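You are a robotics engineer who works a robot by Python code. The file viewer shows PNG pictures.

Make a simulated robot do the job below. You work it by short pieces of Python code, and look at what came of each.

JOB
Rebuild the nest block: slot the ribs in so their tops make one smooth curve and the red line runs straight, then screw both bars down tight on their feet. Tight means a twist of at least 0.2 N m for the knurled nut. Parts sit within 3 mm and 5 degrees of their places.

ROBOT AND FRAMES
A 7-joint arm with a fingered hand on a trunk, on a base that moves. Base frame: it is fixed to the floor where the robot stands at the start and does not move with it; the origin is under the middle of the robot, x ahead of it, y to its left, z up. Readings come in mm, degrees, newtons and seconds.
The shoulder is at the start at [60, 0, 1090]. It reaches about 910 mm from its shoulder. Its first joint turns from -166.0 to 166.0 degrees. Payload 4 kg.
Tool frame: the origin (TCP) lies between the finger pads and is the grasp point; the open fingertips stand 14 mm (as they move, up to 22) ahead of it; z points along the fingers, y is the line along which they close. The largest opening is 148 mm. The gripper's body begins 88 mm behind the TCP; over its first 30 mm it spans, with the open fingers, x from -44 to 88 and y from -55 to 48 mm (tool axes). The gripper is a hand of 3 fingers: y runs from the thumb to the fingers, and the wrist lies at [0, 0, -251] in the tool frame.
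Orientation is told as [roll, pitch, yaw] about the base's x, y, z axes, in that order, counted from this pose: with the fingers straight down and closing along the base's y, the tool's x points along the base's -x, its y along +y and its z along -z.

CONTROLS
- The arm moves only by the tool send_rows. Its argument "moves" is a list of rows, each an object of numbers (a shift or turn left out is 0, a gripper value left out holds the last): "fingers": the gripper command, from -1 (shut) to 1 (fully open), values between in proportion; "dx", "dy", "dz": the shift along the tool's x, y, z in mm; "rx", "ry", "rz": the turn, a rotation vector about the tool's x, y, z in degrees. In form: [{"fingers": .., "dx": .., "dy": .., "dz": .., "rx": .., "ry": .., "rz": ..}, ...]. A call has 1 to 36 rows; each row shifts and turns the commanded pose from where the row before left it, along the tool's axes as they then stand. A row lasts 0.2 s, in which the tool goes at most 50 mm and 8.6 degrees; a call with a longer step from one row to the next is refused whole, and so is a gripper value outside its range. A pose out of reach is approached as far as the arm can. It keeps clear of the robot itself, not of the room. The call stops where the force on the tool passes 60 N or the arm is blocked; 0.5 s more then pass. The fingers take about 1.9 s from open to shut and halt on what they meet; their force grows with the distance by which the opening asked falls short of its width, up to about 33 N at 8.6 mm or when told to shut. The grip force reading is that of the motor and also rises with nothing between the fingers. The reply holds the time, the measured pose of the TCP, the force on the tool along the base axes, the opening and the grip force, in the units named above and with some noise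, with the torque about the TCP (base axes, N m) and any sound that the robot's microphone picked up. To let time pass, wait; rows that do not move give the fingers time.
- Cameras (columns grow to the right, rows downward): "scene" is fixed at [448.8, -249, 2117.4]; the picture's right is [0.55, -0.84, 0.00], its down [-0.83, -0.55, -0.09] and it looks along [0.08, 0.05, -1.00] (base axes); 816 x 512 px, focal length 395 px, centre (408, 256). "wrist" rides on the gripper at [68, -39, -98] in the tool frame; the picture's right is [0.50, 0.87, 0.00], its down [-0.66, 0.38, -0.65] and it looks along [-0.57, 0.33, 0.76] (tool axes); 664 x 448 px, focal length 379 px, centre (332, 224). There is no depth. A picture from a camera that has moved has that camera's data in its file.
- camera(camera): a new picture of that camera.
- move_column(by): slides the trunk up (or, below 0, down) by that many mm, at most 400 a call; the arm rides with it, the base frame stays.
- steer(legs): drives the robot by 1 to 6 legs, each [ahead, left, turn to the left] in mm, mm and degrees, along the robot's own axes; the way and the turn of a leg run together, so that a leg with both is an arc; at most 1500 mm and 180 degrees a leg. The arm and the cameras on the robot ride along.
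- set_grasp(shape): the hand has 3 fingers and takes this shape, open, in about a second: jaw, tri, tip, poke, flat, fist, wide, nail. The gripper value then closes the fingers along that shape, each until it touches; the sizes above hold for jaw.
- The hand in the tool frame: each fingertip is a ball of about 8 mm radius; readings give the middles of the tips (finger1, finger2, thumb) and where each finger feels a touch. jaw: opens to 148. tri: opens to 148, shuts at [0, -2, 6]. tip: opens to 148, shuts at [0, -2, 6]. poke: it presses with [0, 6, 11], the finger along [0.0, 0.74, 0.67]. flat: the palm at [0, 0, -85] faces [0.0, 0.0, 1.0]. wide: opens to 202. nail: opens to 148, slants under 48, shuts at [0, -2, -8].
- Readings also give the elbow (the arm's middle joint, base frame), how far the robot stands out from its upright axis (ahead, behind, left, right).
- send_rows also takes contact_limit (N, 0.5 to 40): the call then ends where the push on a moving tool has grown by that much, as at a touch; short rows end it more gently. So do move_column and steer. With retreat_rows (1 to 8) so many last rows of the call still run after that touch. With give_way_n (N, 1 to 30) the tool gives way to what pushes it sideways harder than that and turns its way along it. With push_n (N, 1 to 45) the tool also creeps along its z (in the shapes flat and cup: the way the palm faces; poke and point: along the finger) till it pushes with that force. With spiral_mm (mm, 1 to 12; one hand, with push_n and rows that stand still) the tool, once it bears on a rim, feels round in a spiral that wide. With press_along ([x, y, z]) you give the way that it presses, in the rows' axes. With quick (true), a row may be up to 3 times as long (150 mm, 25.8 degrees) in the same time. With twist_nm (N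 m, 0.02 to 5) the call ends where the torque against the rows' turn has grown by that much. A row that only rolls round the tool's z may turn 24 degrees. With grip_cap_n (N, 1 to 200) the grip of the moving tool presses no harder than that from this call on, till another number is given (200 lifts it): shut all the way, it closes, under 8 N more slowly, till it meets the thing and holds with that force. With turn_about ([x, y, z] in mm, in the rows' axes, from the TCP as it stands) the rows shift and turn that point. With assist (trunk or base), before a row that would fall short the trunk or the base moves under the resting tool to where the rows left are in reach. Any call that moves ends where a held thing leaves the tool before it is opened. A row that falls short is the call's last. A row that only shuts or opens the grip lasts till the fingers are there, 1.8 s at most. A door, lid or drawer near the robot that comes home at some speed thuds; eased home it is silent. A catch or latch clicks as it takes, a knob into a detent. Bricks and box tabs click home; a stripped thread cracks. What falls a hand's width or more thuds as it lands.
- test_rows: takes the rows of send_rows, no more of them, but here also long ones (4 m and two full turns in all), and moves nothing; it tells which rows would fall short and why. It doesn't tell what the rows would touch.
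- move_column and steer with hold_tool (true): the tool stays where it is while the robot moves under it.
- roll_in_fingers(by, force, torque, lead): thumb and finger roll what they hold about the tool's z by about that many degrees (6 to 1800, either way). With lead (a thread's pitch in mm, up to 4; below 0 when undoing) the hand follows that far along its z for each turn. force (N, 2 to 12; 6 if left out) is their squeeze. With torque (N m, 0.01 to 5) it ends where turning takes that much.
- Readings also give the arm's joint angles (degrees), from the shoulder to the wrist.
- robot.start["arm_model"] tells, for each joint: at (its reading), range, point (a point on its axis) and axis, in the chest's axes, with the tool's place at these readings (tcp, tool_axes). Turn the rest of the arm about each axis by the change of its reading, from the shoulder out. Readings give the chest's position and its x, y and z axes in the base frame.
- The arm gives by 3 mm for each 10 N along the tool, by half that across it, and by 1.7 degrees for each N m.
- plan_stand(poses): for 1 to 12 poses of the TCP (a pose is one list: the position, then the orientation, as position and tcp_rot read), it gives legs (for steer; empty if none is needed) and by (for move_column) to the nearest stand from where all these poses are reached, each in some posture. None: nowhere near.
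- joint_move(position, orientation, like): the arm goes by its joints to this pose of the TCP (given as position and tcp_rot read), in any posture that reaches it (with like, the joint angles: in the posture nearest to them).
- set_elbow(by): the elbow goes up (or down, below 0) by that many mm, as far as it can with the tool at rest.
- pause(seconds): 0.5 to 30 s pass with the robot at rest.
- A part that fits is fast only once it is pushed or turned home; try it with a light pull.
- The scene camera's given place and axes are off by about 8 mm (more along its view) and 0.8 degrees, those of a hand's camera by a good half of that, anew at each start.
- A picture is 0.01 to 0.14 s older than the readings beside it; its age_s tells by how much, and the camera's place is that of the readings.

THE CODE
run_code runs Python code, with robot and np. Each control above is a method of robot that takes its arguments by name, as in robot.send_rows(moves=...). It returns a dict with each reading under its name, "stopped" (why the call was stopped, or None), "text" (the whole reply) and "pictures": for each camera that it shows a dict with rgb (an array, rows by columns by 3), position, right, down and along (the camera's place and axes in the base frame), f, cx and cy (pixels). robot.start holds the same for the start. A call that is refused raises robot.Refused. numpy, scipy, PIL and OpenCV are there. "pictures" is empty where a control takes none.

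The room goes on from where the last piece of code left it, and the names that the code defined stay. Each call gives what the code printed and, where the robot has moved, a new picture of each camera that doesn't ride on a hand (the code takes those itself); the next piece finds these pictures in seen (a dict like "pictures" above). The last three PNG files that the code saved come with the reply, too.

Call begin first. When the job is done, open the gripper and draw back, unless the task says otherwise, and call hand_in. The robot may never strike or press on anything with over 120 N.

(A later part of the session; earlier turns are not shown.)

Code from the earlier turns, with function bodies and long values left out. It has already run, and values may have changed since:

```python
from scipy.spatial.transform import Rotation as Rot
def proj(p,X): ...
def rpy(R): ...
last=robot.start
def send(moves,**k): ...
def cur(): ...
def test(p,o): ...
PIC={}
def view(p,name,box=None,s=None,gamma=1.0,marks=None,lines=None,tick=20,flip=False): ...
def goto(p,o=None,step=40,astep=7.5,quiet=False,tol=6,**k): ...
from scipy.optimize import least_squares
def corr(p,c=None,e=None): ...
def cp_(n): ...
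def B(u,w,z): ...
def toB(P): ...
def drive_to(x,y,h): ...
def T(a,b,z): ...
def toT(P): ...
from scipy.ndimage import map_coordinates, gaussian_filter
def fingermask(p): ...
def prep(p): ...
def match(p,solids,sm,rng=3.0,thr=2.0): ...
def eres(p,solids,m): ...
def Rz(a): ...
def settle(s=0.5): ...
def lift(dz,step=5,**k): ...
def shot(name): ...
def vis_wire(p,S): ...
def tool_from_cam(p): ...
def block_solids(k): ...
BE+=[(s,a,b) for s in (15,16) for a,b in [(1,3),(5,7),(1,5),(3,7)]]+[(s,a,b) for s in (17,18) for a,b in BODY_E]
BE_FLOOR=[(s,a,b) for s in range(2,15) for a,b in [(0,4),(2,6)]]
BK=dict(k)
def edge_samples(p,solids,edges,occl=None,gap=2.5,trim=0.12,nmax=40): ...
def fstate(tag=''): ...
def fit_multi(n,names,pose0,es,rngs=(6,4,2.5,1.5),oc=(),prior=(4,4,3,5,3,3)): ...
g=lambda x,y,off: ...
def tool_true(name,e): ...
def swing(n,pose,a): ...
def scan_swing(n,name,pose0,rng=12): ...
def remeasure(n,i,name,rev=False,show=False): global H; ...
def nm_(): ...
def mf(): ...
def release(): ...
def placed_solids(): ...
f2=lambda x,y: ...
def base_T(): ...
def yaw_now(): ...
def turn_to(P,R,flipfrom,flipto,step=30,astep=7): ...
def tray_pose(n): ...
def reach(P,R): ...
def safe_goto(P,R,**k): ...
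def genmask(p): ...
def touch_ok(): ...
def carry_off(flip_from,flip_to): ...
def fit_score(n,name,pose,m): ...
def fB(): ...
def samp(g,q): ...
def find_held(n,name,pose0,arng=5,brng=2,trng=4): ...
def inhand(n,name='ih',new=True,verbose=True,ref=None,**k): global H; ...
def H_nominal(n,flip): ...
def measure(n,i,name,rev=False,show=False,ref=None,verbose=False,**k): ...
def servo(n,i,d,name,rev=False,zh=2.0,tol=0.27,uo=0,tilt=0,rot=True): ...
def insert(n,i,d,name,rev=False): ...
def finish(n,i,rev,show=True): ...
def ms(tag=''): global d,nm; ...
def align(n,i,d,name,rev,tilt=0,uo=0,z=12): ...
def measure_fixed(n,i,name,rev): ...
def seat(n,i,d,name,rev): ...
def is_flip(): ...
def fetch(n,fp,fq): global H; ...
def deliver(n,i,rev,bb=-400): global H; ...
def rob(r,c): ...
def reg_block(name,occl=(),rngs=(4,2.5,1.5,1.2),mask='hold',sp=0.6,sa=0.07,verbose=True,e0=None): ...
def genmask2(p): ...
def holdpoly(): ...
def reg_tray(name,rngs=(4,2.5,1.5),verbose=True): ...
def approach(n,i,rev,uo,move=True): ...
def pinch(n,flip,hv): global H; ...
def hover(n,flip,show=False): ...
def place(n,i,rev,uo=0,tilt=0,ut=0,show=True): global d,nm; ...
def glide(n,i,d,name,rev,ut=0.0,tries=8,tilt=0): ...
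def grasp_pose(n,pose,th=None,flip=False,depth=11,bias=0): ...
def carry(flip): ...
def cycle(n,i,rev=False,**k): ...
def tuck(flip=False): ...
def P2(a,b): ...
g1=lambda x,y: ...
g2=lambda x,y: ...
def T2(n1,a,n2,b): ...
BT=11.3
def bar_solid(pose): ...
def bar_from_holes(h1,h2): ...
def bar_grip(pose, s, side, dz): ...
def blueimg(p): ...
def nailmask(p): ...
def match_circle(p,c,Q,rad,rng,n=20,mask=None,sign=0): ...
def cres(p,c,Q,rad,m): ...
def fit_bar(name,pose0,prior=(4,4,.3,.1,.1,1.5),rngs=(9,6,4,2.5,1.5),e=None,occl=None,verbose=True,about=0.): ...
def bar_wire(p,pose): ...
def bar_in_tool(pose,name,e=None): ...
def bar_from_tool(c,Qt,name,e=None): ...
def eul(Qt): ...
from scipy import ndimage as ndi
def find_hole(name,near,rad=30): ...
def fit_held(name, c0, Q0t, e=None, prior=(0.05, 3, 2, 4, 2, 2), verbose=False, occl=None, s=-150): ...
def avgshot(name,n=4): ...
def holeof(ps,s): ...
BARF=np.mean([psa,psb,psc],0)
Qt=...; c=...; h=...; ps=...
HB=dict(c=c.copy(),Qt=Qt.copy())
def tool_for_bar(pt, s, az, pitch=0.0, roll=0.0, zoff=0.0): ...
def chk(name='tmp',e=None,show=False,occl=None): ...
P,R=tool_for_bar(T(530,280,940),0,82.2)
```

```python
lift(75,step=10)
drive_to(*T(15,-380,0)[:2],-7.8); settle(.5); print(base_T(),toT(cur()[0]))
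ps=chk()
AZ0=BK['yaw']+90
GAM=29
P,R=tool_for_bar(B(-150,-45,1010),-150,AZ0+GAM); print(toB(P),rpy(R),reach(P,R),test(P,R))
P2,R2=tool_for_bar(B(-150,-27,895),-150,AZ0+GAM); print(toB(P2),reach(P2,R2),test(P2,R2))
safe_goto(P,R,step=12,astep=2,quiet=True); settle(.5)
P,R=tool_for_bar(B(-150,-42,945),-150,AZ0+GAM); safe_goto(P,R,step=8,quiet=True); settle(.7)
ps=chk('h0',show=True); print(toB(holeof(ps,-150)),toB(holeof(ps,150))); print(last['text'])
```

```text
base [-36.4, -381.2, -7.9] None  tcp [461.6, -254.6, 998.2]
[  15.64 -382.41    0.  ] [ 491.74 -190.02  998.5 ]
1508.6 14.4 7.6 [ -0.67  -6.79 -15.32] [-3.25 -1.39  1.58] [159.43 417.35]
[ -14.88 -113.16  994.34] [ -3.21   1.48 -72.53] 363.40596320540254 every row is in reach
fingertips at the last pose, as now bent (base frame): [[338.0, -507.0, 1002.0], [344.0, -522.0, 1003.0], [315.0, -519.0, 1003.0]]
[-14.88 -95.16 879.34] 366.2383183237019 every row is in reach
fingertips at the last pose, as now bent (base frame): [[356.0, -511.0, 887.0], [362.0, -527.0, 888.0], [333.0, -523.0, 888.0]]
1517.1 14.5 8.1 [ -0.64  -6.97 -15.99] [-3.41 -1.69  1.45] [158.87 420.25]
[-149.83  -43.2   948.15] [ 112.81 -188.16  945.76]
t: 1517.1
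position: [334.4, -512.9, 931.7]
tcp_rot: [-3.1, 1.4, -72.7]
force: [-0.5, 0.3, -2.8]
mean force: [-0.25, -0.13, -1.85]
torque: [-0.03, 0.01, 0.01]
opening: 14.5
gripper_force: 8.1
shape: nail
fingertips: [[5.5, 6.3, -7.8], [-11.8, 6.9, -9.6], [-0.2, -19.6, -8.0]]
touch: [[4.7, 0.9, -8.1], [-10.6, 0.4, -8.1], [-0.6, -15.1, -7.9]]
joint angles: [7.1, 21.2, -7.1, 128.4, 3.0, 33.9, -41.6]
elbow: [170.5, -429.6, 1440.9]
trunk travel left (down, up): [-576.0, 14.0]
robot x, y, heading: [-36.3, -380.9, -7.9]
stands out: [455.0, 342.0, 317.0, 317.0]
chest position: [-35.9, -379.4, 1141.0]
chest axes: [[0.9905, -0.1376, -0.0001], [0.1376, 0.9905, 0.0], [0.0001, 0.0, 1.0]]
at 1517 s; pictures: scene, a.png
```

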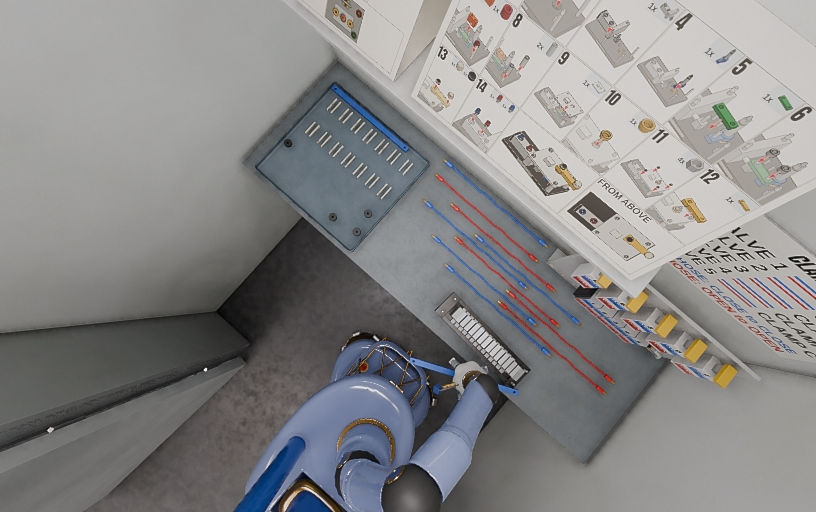

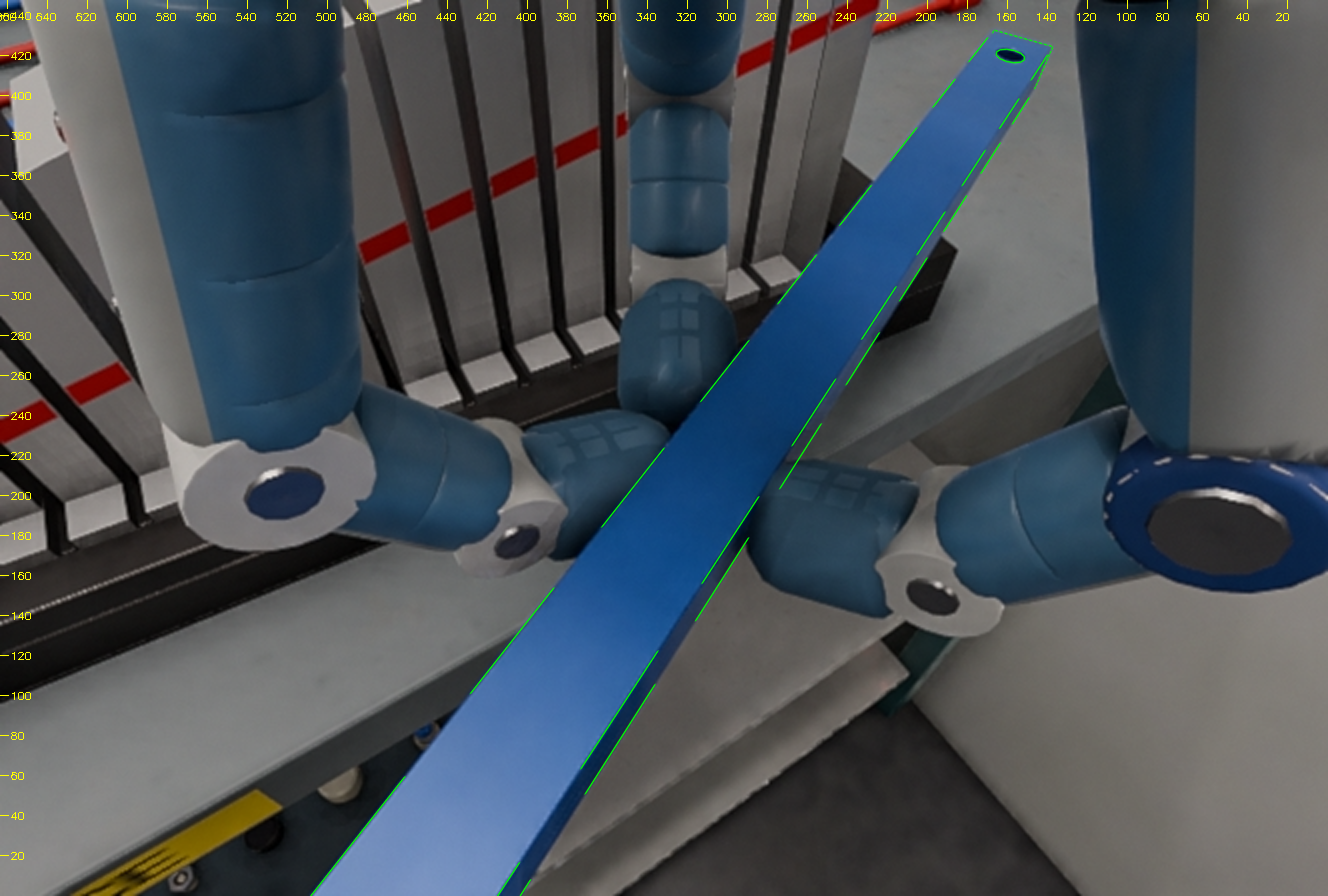

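```python
def bdir(g): 
    a=np.radians(AZ0+g); return np.array([np.cos(a),np.sin(a),0]),np.array([-np.sin(a),np.cos(a),0])
ex,ey=bdir(GAM)
P,R=tool_for_bar(B(-150,-27,926)+14*ey,-150,AZ0+GAM); safe_goto(P,R,step=5,quiet=True); settle(.7)
ps=chk('h1'); print(toB(holeof(ps,-150)),toB(holeof(ps,150)))
def stud_wire(u,w):
    th=np.linspace(0,2*np.pi,13); L=[]
    for r,z in ((2.2,910.8),(3,909.3),(3,883.4)):
        cs=[B(u+r*np.cos(t),w+r*np.sin(t),z) for t in th]; L+=list(zip(cs[:-1],cs[1:]))
    return L
p=cp_('h1')
W=[(a,b) for a,b in vis_wire(p,block_solids(BK)+placed_solids()) if min((a-p['position'])@p['along'],(b-p['position'])@p['along'])>25]
view(p,'a',None,2,flip=True,gamma=.7,lines=W+stud_wire(-150,-27)+bar_wire(p,ps))
view(p,'b',(130,340,260,448),9,flip=True,gamma=.7)
view(p,'c',(130,340,260,448),9,flip=True,gamma=.7,lines=W+stud_wire(-150,-27)+bar_wire(p,ps))
```

```text
1519.0 14.5 8.2 [ -0.66  -6.95 -16.01] [-3.33 -1.7   1.36] [159.23 420.4 ]
[-155.94  -38.33  924.56] [ 105.1  -186.17  925.74]
Traceback (most recent call last):
  File "code118", line 12, in <module>
    W=[(a,b) for a,b in vis_wire(p,block_solids(BK)+placed_solids()) if min((a-p['position'])@p['along'],(b-p['position'])@p['along'])>25]
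                                   ~~~~~~~~~~~~~~~~^~~~~~~~~~~~~~~~
ValueError: operands could not be broadcast together with shapes (20,8,3) (28,8,3)
at 1519 s; pictures: scene
```

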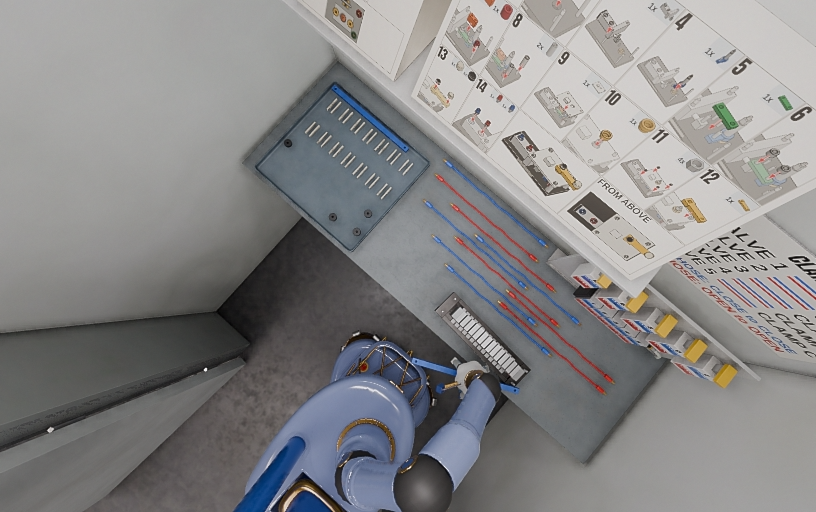

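```python
def allsol(): return list(block_solids(BK))+list(placed_solids())
def wire_all(p): return [(a,b) for a,b in vis_wire(p,allsol()) if min((a-p['position'])@p['along'],(b-p['position'])@p['along'])>25]
p=cp_('h1'); W=wire_all(p)
view(p,'a',None,2,flip=True,gamma=.7,lines=W+stud_wire(-150,-27)+bar_wire(p,ps))
view(p,'b',(130,340,260,448),9,flip=True,gamma=.7)
view(p,'c',(130,340,260,448),9,flip=True,gamma=.7,lines=W+stud_wire(-150,-27)+bar_wire(p,ps))
```

```text
at 1519 s; pictures: a.png, b.png, c.png
```

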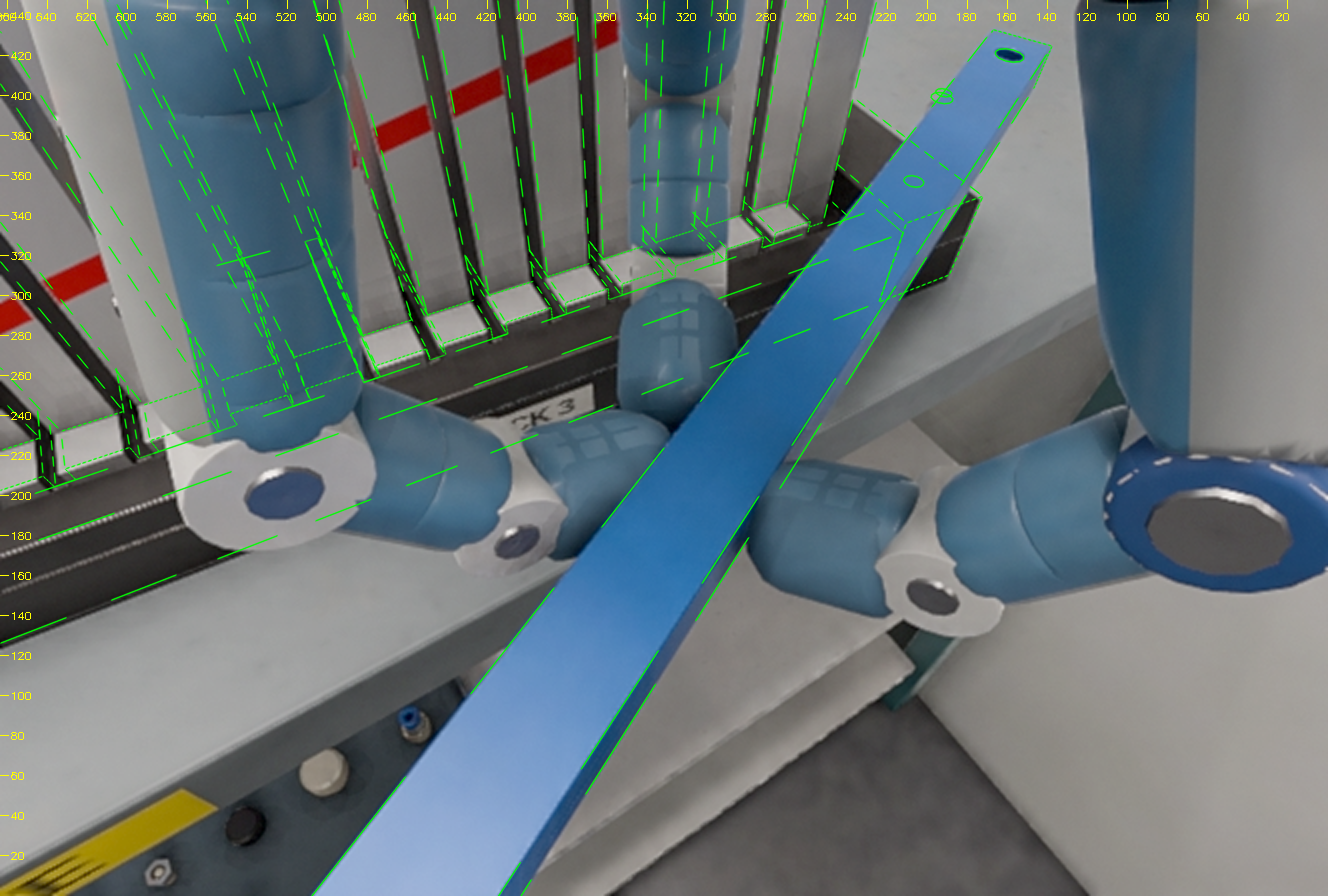

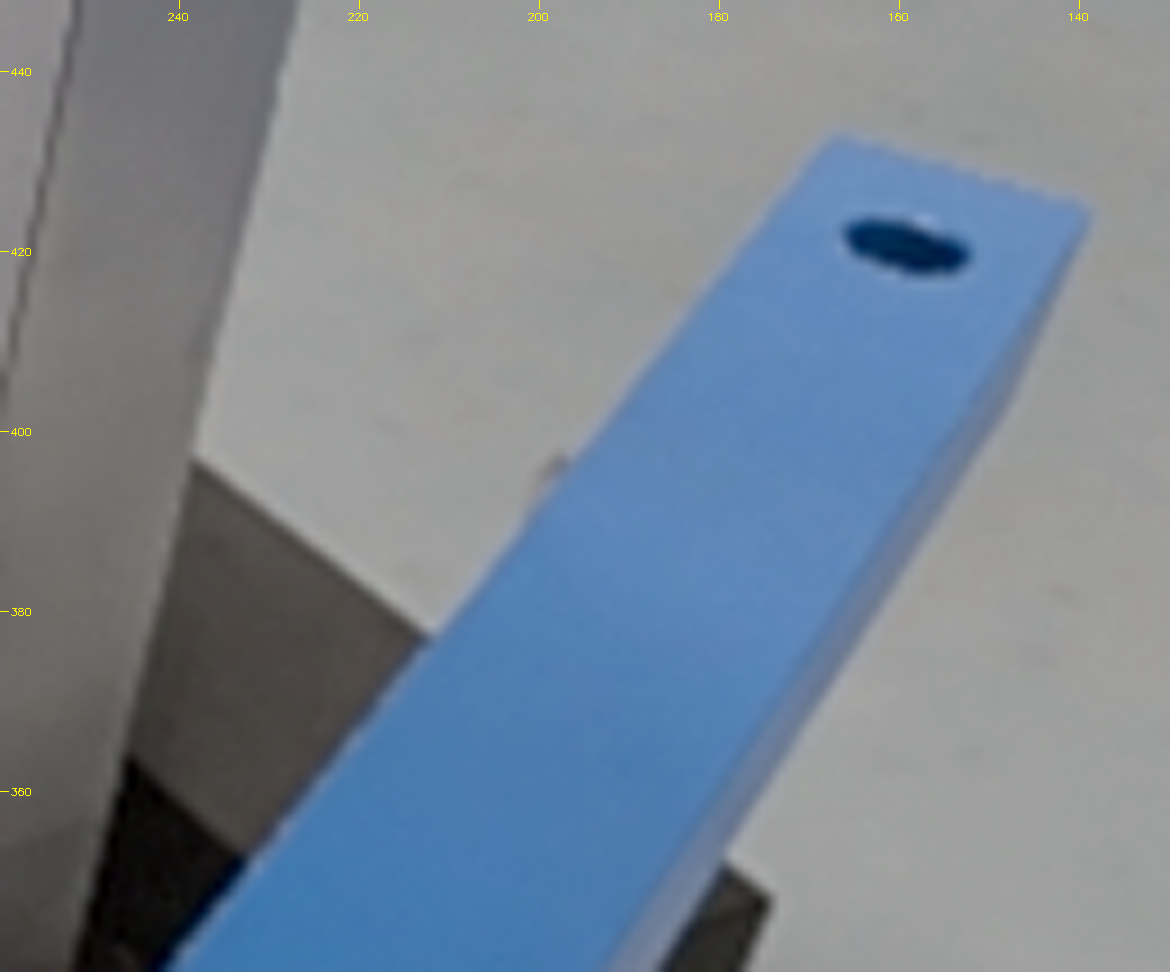

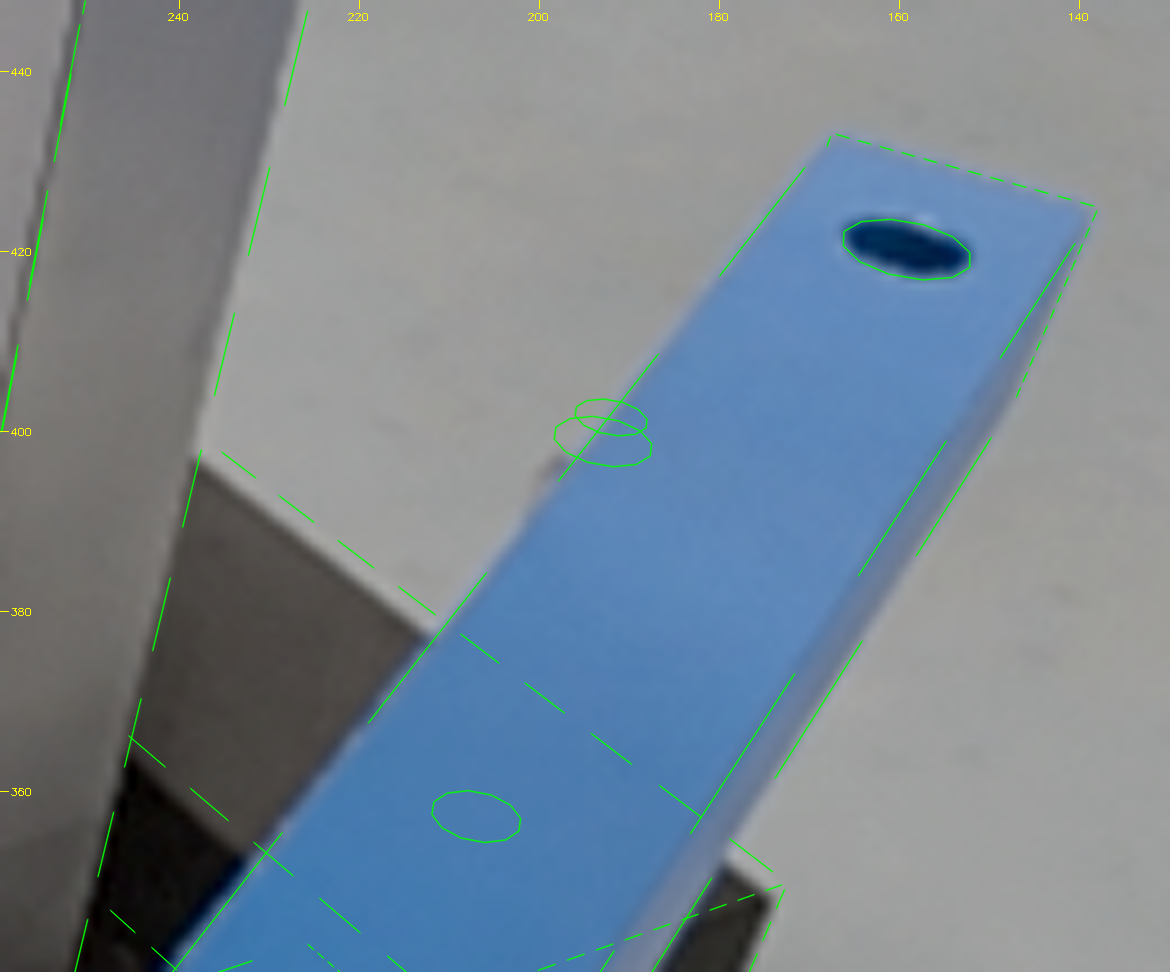

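```python
print(len(BE),len(BE_FLOOR))
ALLE=[(0,1),(2,3),(4,5),(6,7),(0,2),(1,3),(4,6),(5,7),(0,4),(1,5),(2,6),(3,7)]
def colmask(p0):
    # the hand and the bar are blue
    a=gaussian_filter(p0['rgb'].astype(np.float32),(1,1,0)); m=((a[...,2]-a[...,0])/(a[...,2]+a[...,0]+20)>0.12)
    m=ndi.binary_opening(m,iterations=1)
    return ndi.binary_dilation(m,iterations=4)
def reg2(name,occl=(),rngs=(4,2.5,1.5,1.2),sp=0.8,sa=0.08,verbose=True,ribs=True,e0=None,extra=None):
    p0=PIC[name]; prep(p0)
    mk=colmask(p0)|(genmask(p0) if p0['tips'][2][1]>-70 else fingermask(p0))
    if extra is not None: mk=mk|extra
    S=np.array(allsol()); E=list(BE)+list(BE_FLOOR)
    if ribs: E+=[(s,a,b) for s in range(20,len(S)) for a,b in ALLE]
    e=np.zeros(6) if e0 is None else e0.copy()
    for rng in rngs:
        p=corr(p0,None,e); p['mask']=mk
        sm=edge_samples(p,S,E,list(occl),gap=3.0,trim=.06); m=match(p,S,sm,rng,thr=3)
        m=(m[0],m[1],m[2],m[3]*np.where(m[0][:,0]>=20,.35,1.))
        s=least_squares(lambda e:np.concatenate([rob(eres(corr(p0,None,e),S,m)/1.2,max(.4,rng/4)),e/np.array([sp]*3+[sa]*3)]),e); e=s.x
    sd=np.sqrt(np.diag(np.linalg.inv(s.jac.T@s.jac)))
    if verbose: print('reg',(m[0][:,0]<20).sum(),(m[0][:,0]>=20).sum(),'med %.2f'%(np.median(abs(s.fun[:-6]))*1.2),e,'sd',sd)
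    return e,m
p,Ra=cur(); goto(p+9*ey+[0,0,1],Ra,step=4,quiet=True); settle(.7)
shot('h2'); e,m=reg2('h2')
ps,c,Qt,h=fit_held('h2',HB['c'],HB['Qt'],e=e); print(toB(holeof(ps,-150)),toB(holeof(ps,150)),c,eul(Qt))
p=corr(PIC['h2'],None,e); W=wire_all(p)
view(p,'a',None,2,flip=True,gamma=.7,lines=W+stud_wire(-150,-27)+bar_wire(p,ps))
view(p,'b',(150,330,280,438),9,flip=True,gamma=.8)
view(p,'c',(150,330,280,438),9,flip=True,gamma=.8,lines=W+stud_wire(-150,-27)+bar_wire(p,ps))
```

```text
54 26
reg 187 317 med 0.14 [ 1.73 -0.53  0.28  0.   -0.05 -0.02] sd [0.24 0.23 0.28 0.05 0.07 0.06]
[-161.66  -46.87  926.83] [  97.39 -197.78  937.77] [ -0.43  -9.79 -21.51] [-12.59   0.24   0.54]
at 1521 s; pictures: scene, a.png, b.png, c.png
```

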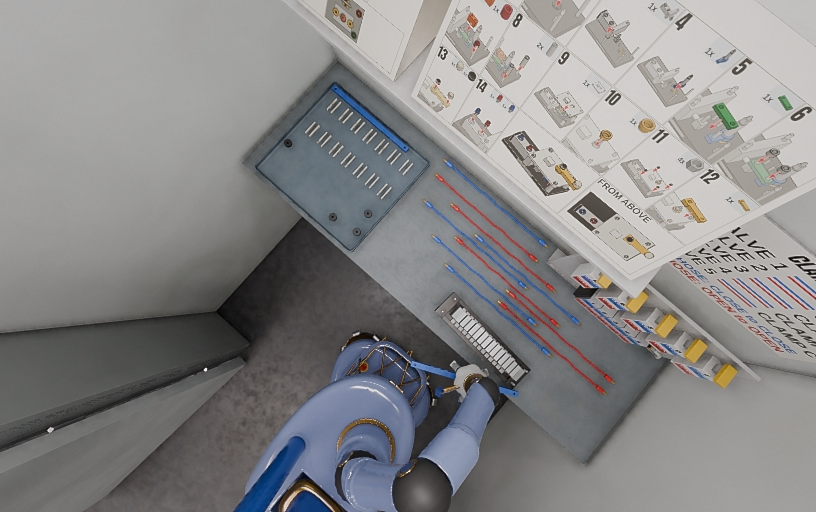

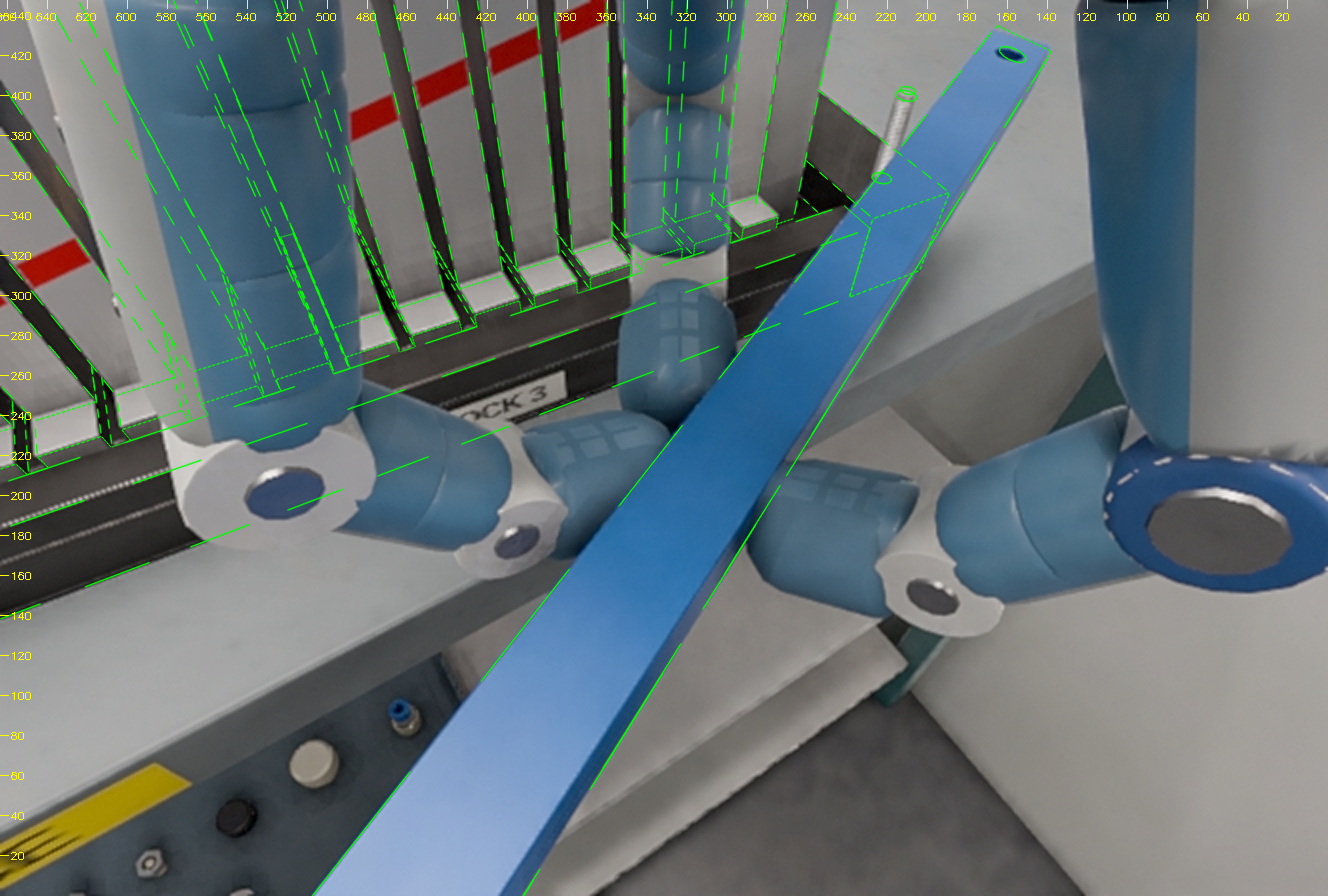

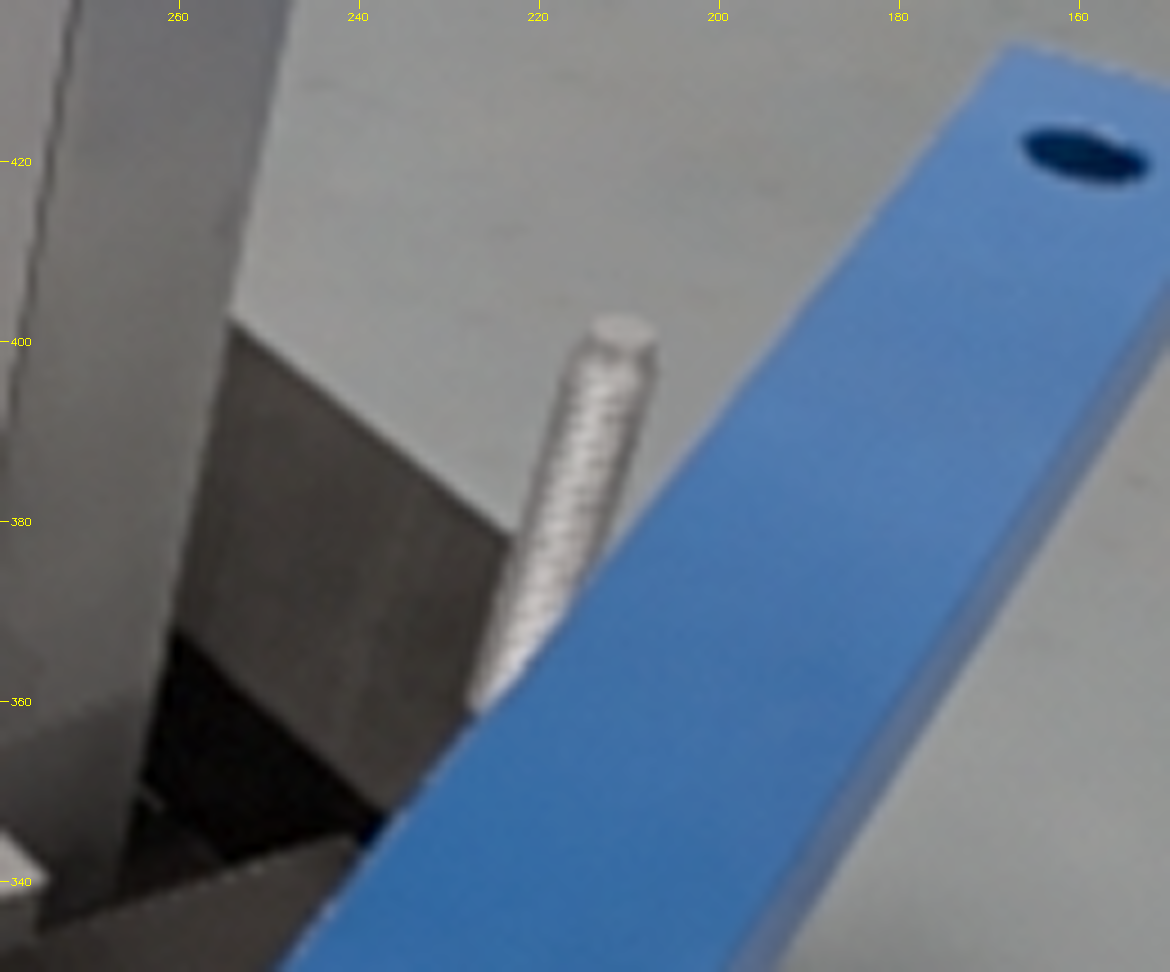

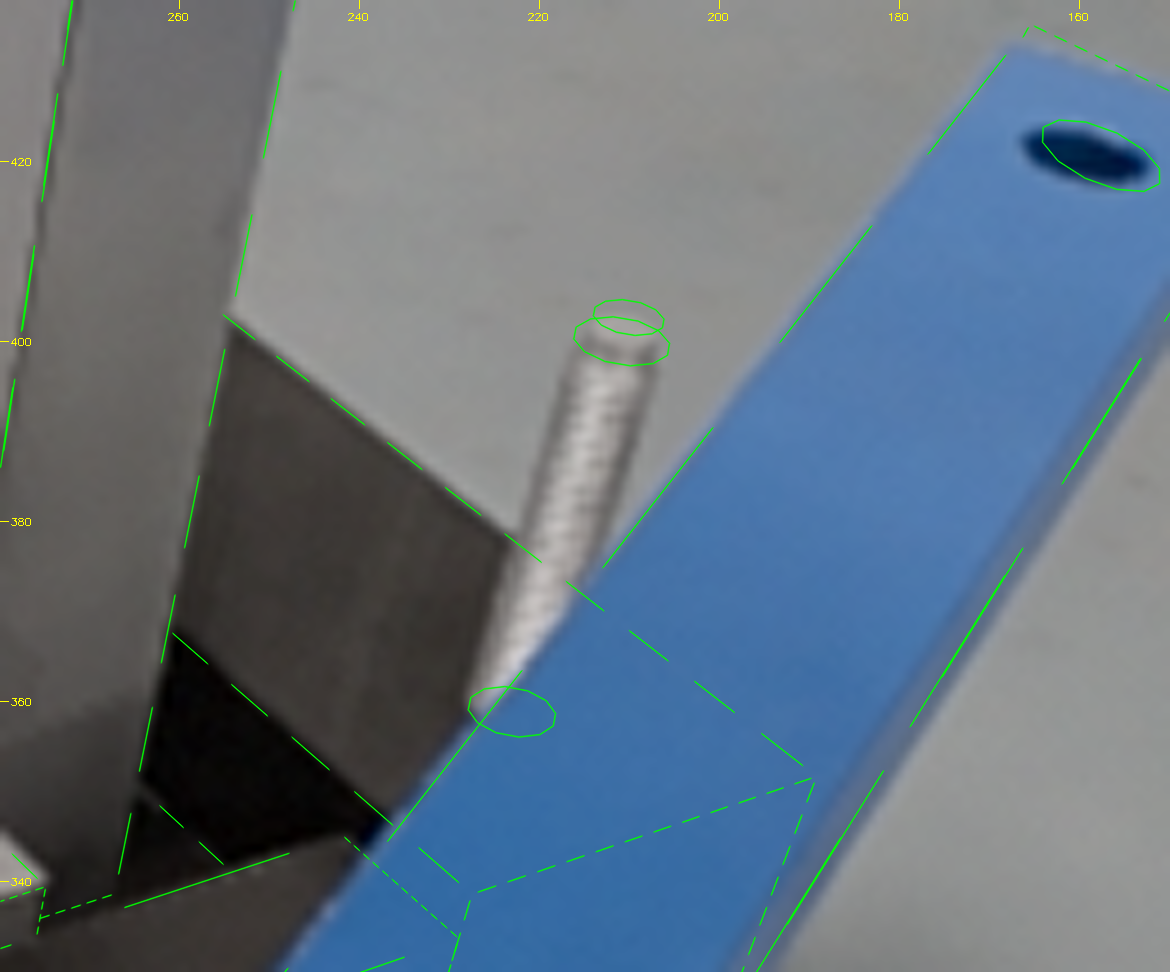

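```python
ZS=909.8
HB['c']=np.array([-0.66,-7.0,-16.2]); HB['roll']=-3.3
def track(name,s=-150):
    # hole pixel -> pitch and yaw of the bar in the hand
    P,R=tool_from_cam(PIC[name]); p=cp_(name)
    def Qf(x): return Rot.from_euler('xyz',[HB['roll'],x[0],x[1]],degrees=True).as_matrix()@np.diag([1,-1,-1.])
    x0=eul(HB['Qt'])[1:]
    f=lambda x:proj(p,P+R@(HB['c']+Qf(x)@[s,0,0]))
    h=find_hole(name,f(x0),rad=22)
    if h is None: print('no hole'); return None
    x=least_squares(lambda x:f(x)-h[0],x0).x; HB['Qt']=Qf(x); return h
def meas(name,piv,show=False,trk=True,e0=None):
    shot(name); e,m=reg2(name,verbose=False,e0=e0); h=track(name) if trk else None
    ps=bar_from_tool(HB['c'],HB['Qt'],name,e); Q=Rot.from_rotvec(ps[3:],degrees=True)
    hb=ps[:3]+Q.apply([-150,0,-BT]); d=hb-B(*piv,ZS); an=Q.as_euler('ZYX',degrees=True)
    ex,ey=bdir(an[0]-AZ0)
    print('%s t%.0f px %s  along %.2f side %.2f over %.2f | gam %.1f pitch %.1f roll %.1f | e %s F %s'%(name,last['t'],None if h is None else h[0],d@ex,d@ey,d[2],an[0]-AZ0,-an[1],an[2],e[:3],last.get('mean force')))
    if show:
        p=corr(PIC[name],None,e); q=proj(p,hb); bx=(q[0]-65,min(q[1]-50,340),q[0]+65,min(q[1]+58,448))
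        view(p,'a',bx,8,flip=True,gamma=.8); view(p,'b',None,2,flip=True,gamma=.8,lines=wire_all(p)+stud_wire(*piv)+bar_wire(p,ps))
    return d,ps,e
def shiftw(d,step=3,**k):
    # a relative shift, given in the base frame
    _,Ra=cur(); n=max(1,int(np.ceil(np.linalg.norm(d)/step))); v=Ra.T@np.array(d,float)/n
    return send([dict(dx=float(v[0]),dy=float(v[1]),dz=float(v[2]))]*n+[{},{},{}],**k)
PIV=(-150,-27)
d,ps,e=meas('h3',PIV)
shiftw(np.array([0,0,4.5])-d); d,ps,e=meas('h4',PIV)
shiftw((np.array([0,0,3])-d)*[.8,.8,1]); d,ps,e=meas('h5',PIV,show=True)
```

```text
h3 t1521 px [159.39 420.47]  along -0.42 side 22.24 over 5.34 | gam 29.6 pitch 0.2 roll -0.1 | e [ 1.73 -0.54  0.29] F [-0.02, 0.28, -1.71]
h4 t1523 px [159.38 420.72]  along -1.11 side -2.01 over 3.62 | gam 29.7 pitch 0.1 roll 0.0 | e [ 1.03  0.26 -0.06] F [0.13, 0.21, -1.7]
h5 t1524 px [159.48 420.78]  along -0.35 side -0.50 over 3.25 | gam 29.6 pitch 0.2 roll -0.1 | e [ 1.14  0.42 -0.2 ] F [-0.3, 0.3, -1.71]
at 1524 s; pictures: scene, a.png, b.png
```

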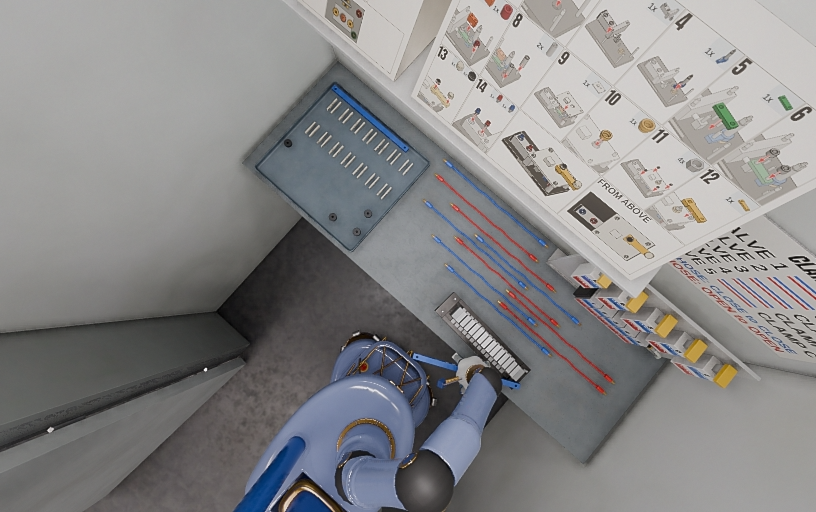

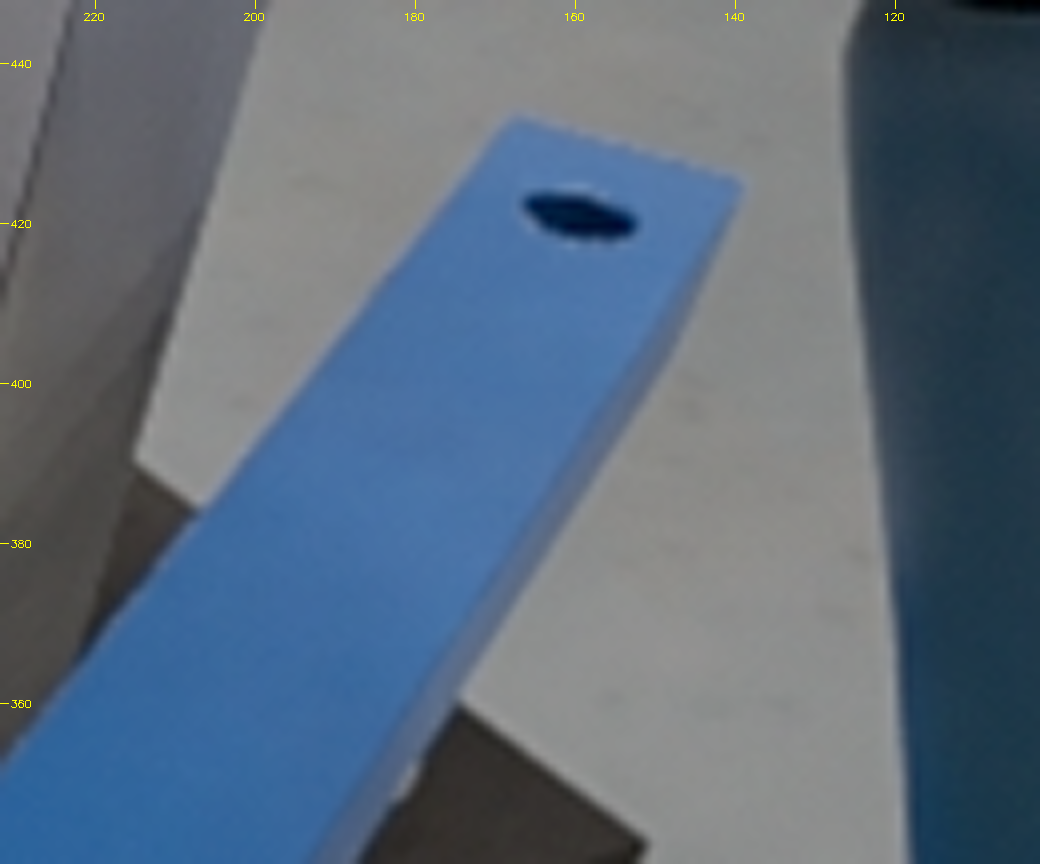

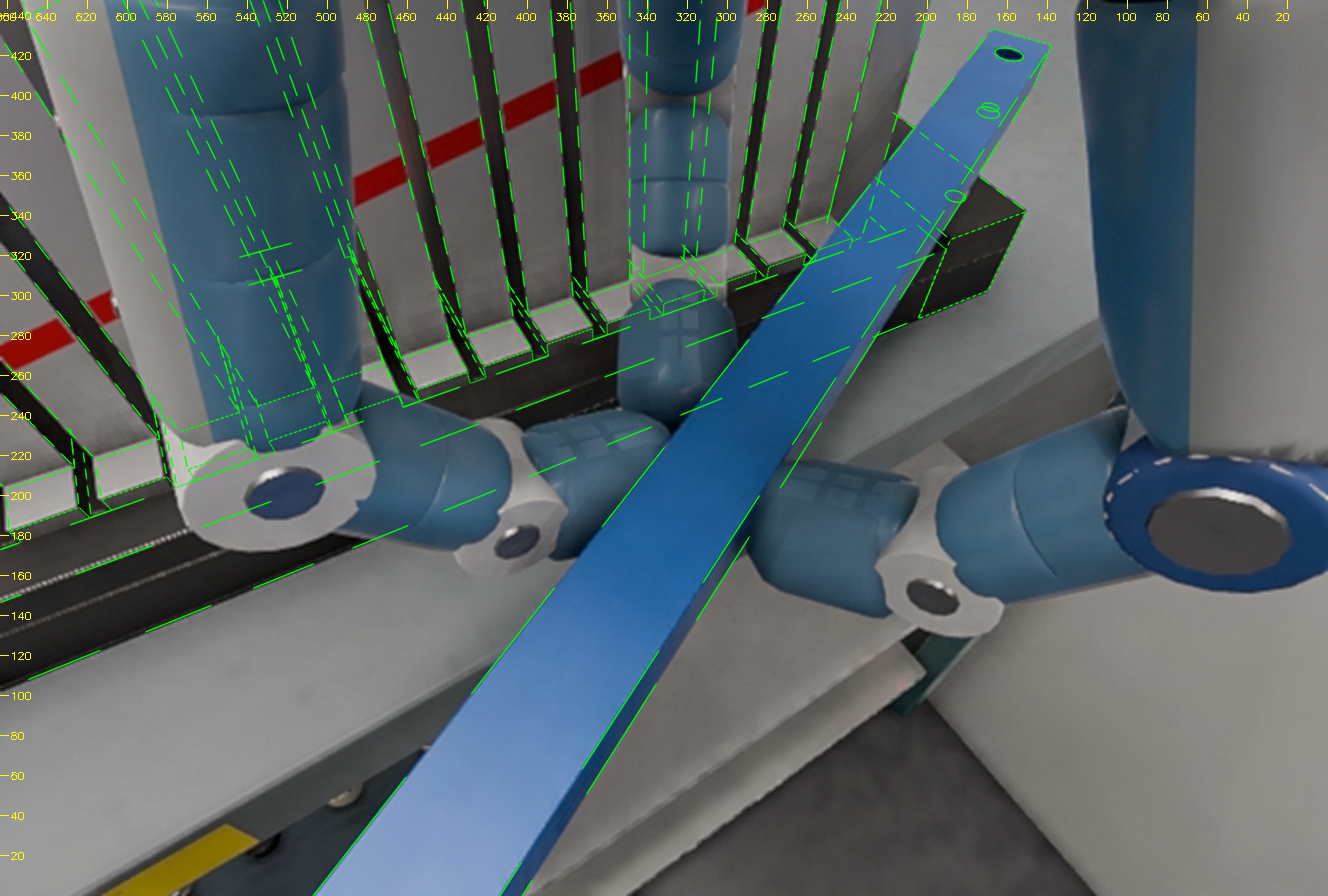

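```python
v0=420.8
for i in range(4):
    shiftw(np.array([-d[0]*.6,-d[1]*.6,-2.0]),step=1.2); d,ps,e=meas('h6',PIV,show=True)
    hh=find_hole('h6',(159,421))
    if hh[0][1]>v0+2: print('end held up'); break
```

```text
h6 t1525 px [159.47 420.78]  along 1.08 side -0.10 over 1.54 | gam 29.6 pitch 0.1 roll 0.1 | e [ 0.32 -1.72  0.56] F [-0.38, -0.27, -1.67]
h6 t1526 px [159.39 420.72]  along 0.72 side -0.35 over -0.10 | gam 29.5 pitch 0.1 roll -0.1 | e [0.64 0.62 1.05] F [-0.08, -0.2, -1.51]
h6 t1527 px [160.17 424.19]  along 0.13 side -0.26 over -0.61 | gam 30.0 pitch -0.5 roll 0.1 | e [ 0.49 -0.59  0.13] F [-0.53, 1.09, -1.6]
end held up
at 1527 s; pictures: scene, a.png, b.png
```

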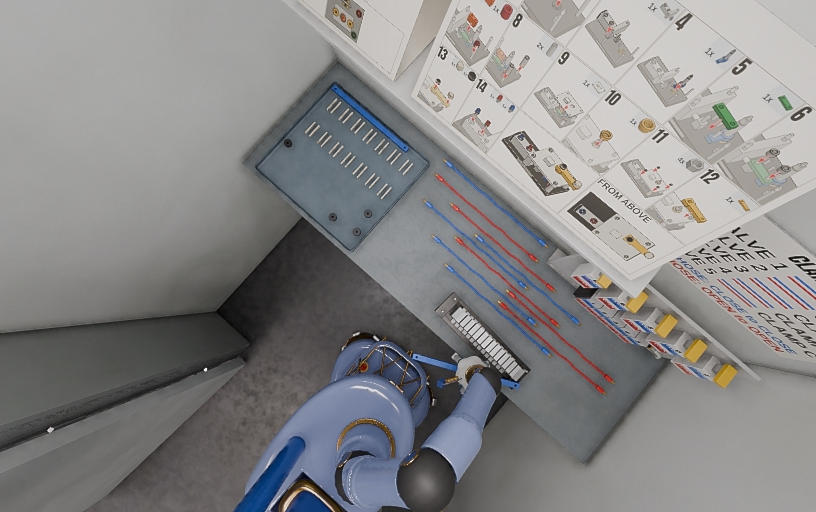

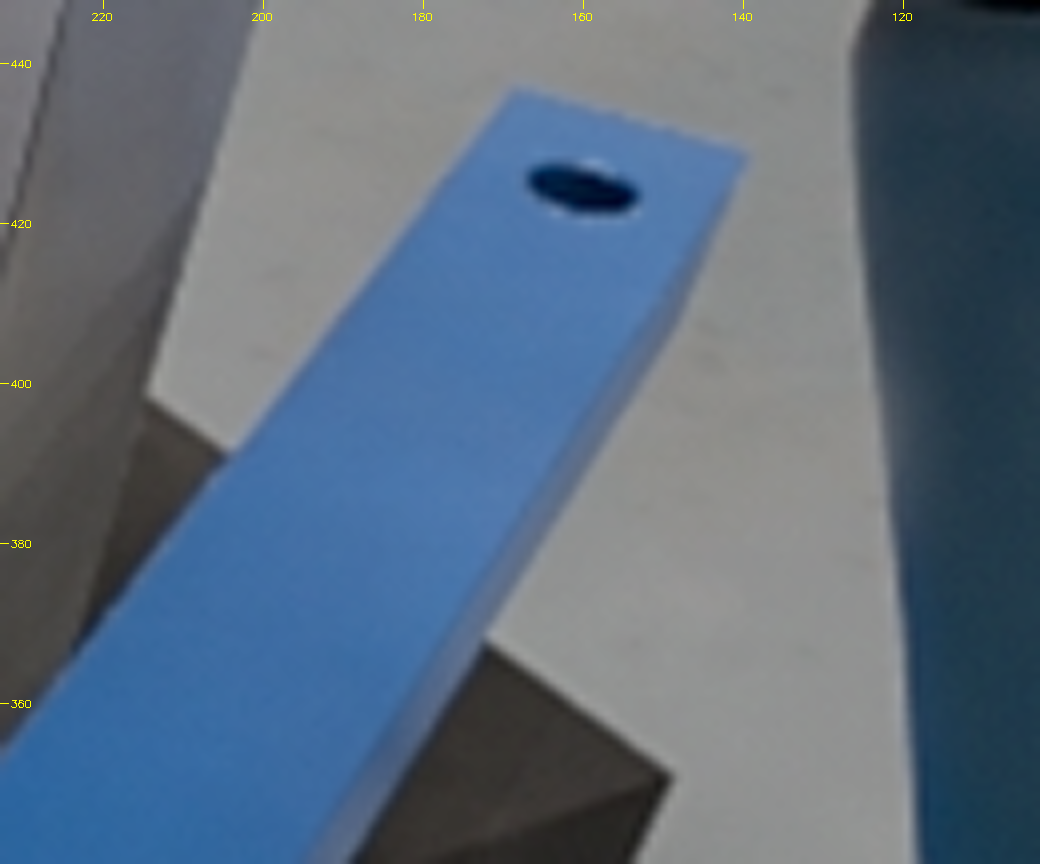

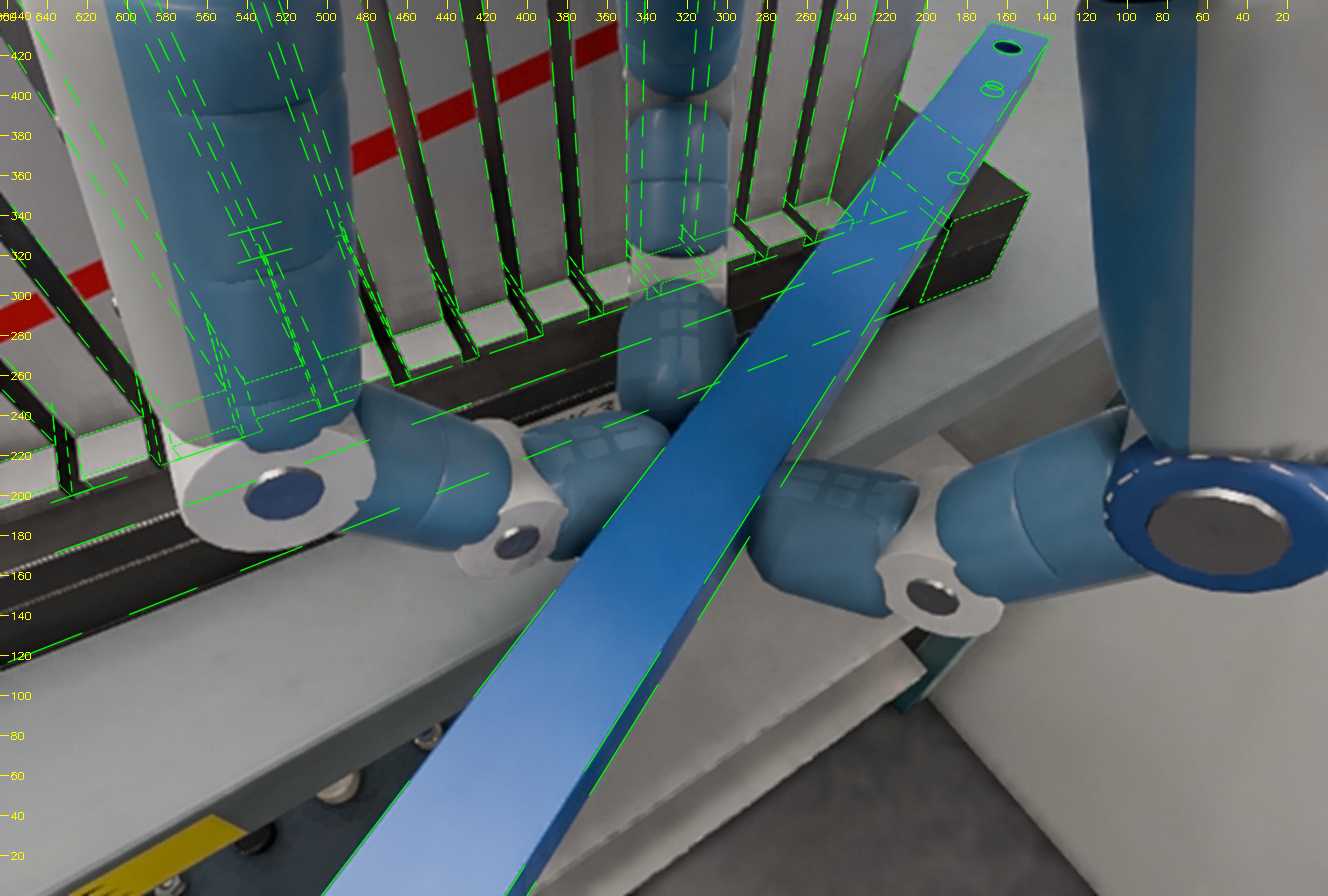

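```python
ex,ey=bdir(29.7)
shiftw(1.2*ex,step=.6); d,ps,e=meas('h7',PIV); print(mf()@ex,mf()@ey)
for i in range(3):
    v1=find_hole('h7',(159,423))[0][1]
    shiftw(np.array([0,0,-1.5]),step=.8); d,ps,e=meas('h7',PIV,show=True); print(mf()@ex,mf()@ey)
    if find_hole('h7',(159,423))[0][1]>v1+1.5: print('end held up'); break
```

```text
h7 t1528 px [160.39 420.74]  along 0.93 side 0.18 over -1.69 | gam 29.7 pitch 0.2 roll 0.0 | e [ 0.38 -0.05 -0.34] F [-0.04, -0.02, -1.68]
-0.007684072881760613 0.04405627110807032
h7 t1529 px [160.36 421.03]  along 0.69 side 0.88 over -2.93 | gam 29.7 pitch 0.2 roll 0.1 | e [ 0.33 -0.95  0.19] F [-0.19, -0.02, -1.34]
0.03534811513506302 0.18775119375492216
h7 t1530 px [160.28 421.19]  along 1.39 side 0.87 over -4.83 | gam 29.8 pitch 0.1 roll 0.1 | e [ 0.41 -0.63  0.37] F [0.24, -0.13, -1.74]
-0.19338710045418941 -0.19261731328704915
h7 t1532 px [160.03 421.26]  along 1.47 side 0.72 over -5.41 | gam 29.7 pitch 0.1 roll 0.1 | e [ 0.33 -0.94  0.21] F [-0.01, -0.44, -1.56]
-0.4186362938963105 0.1358074130258061
at 1532 s; pictures: scene, a.png, b.png
```

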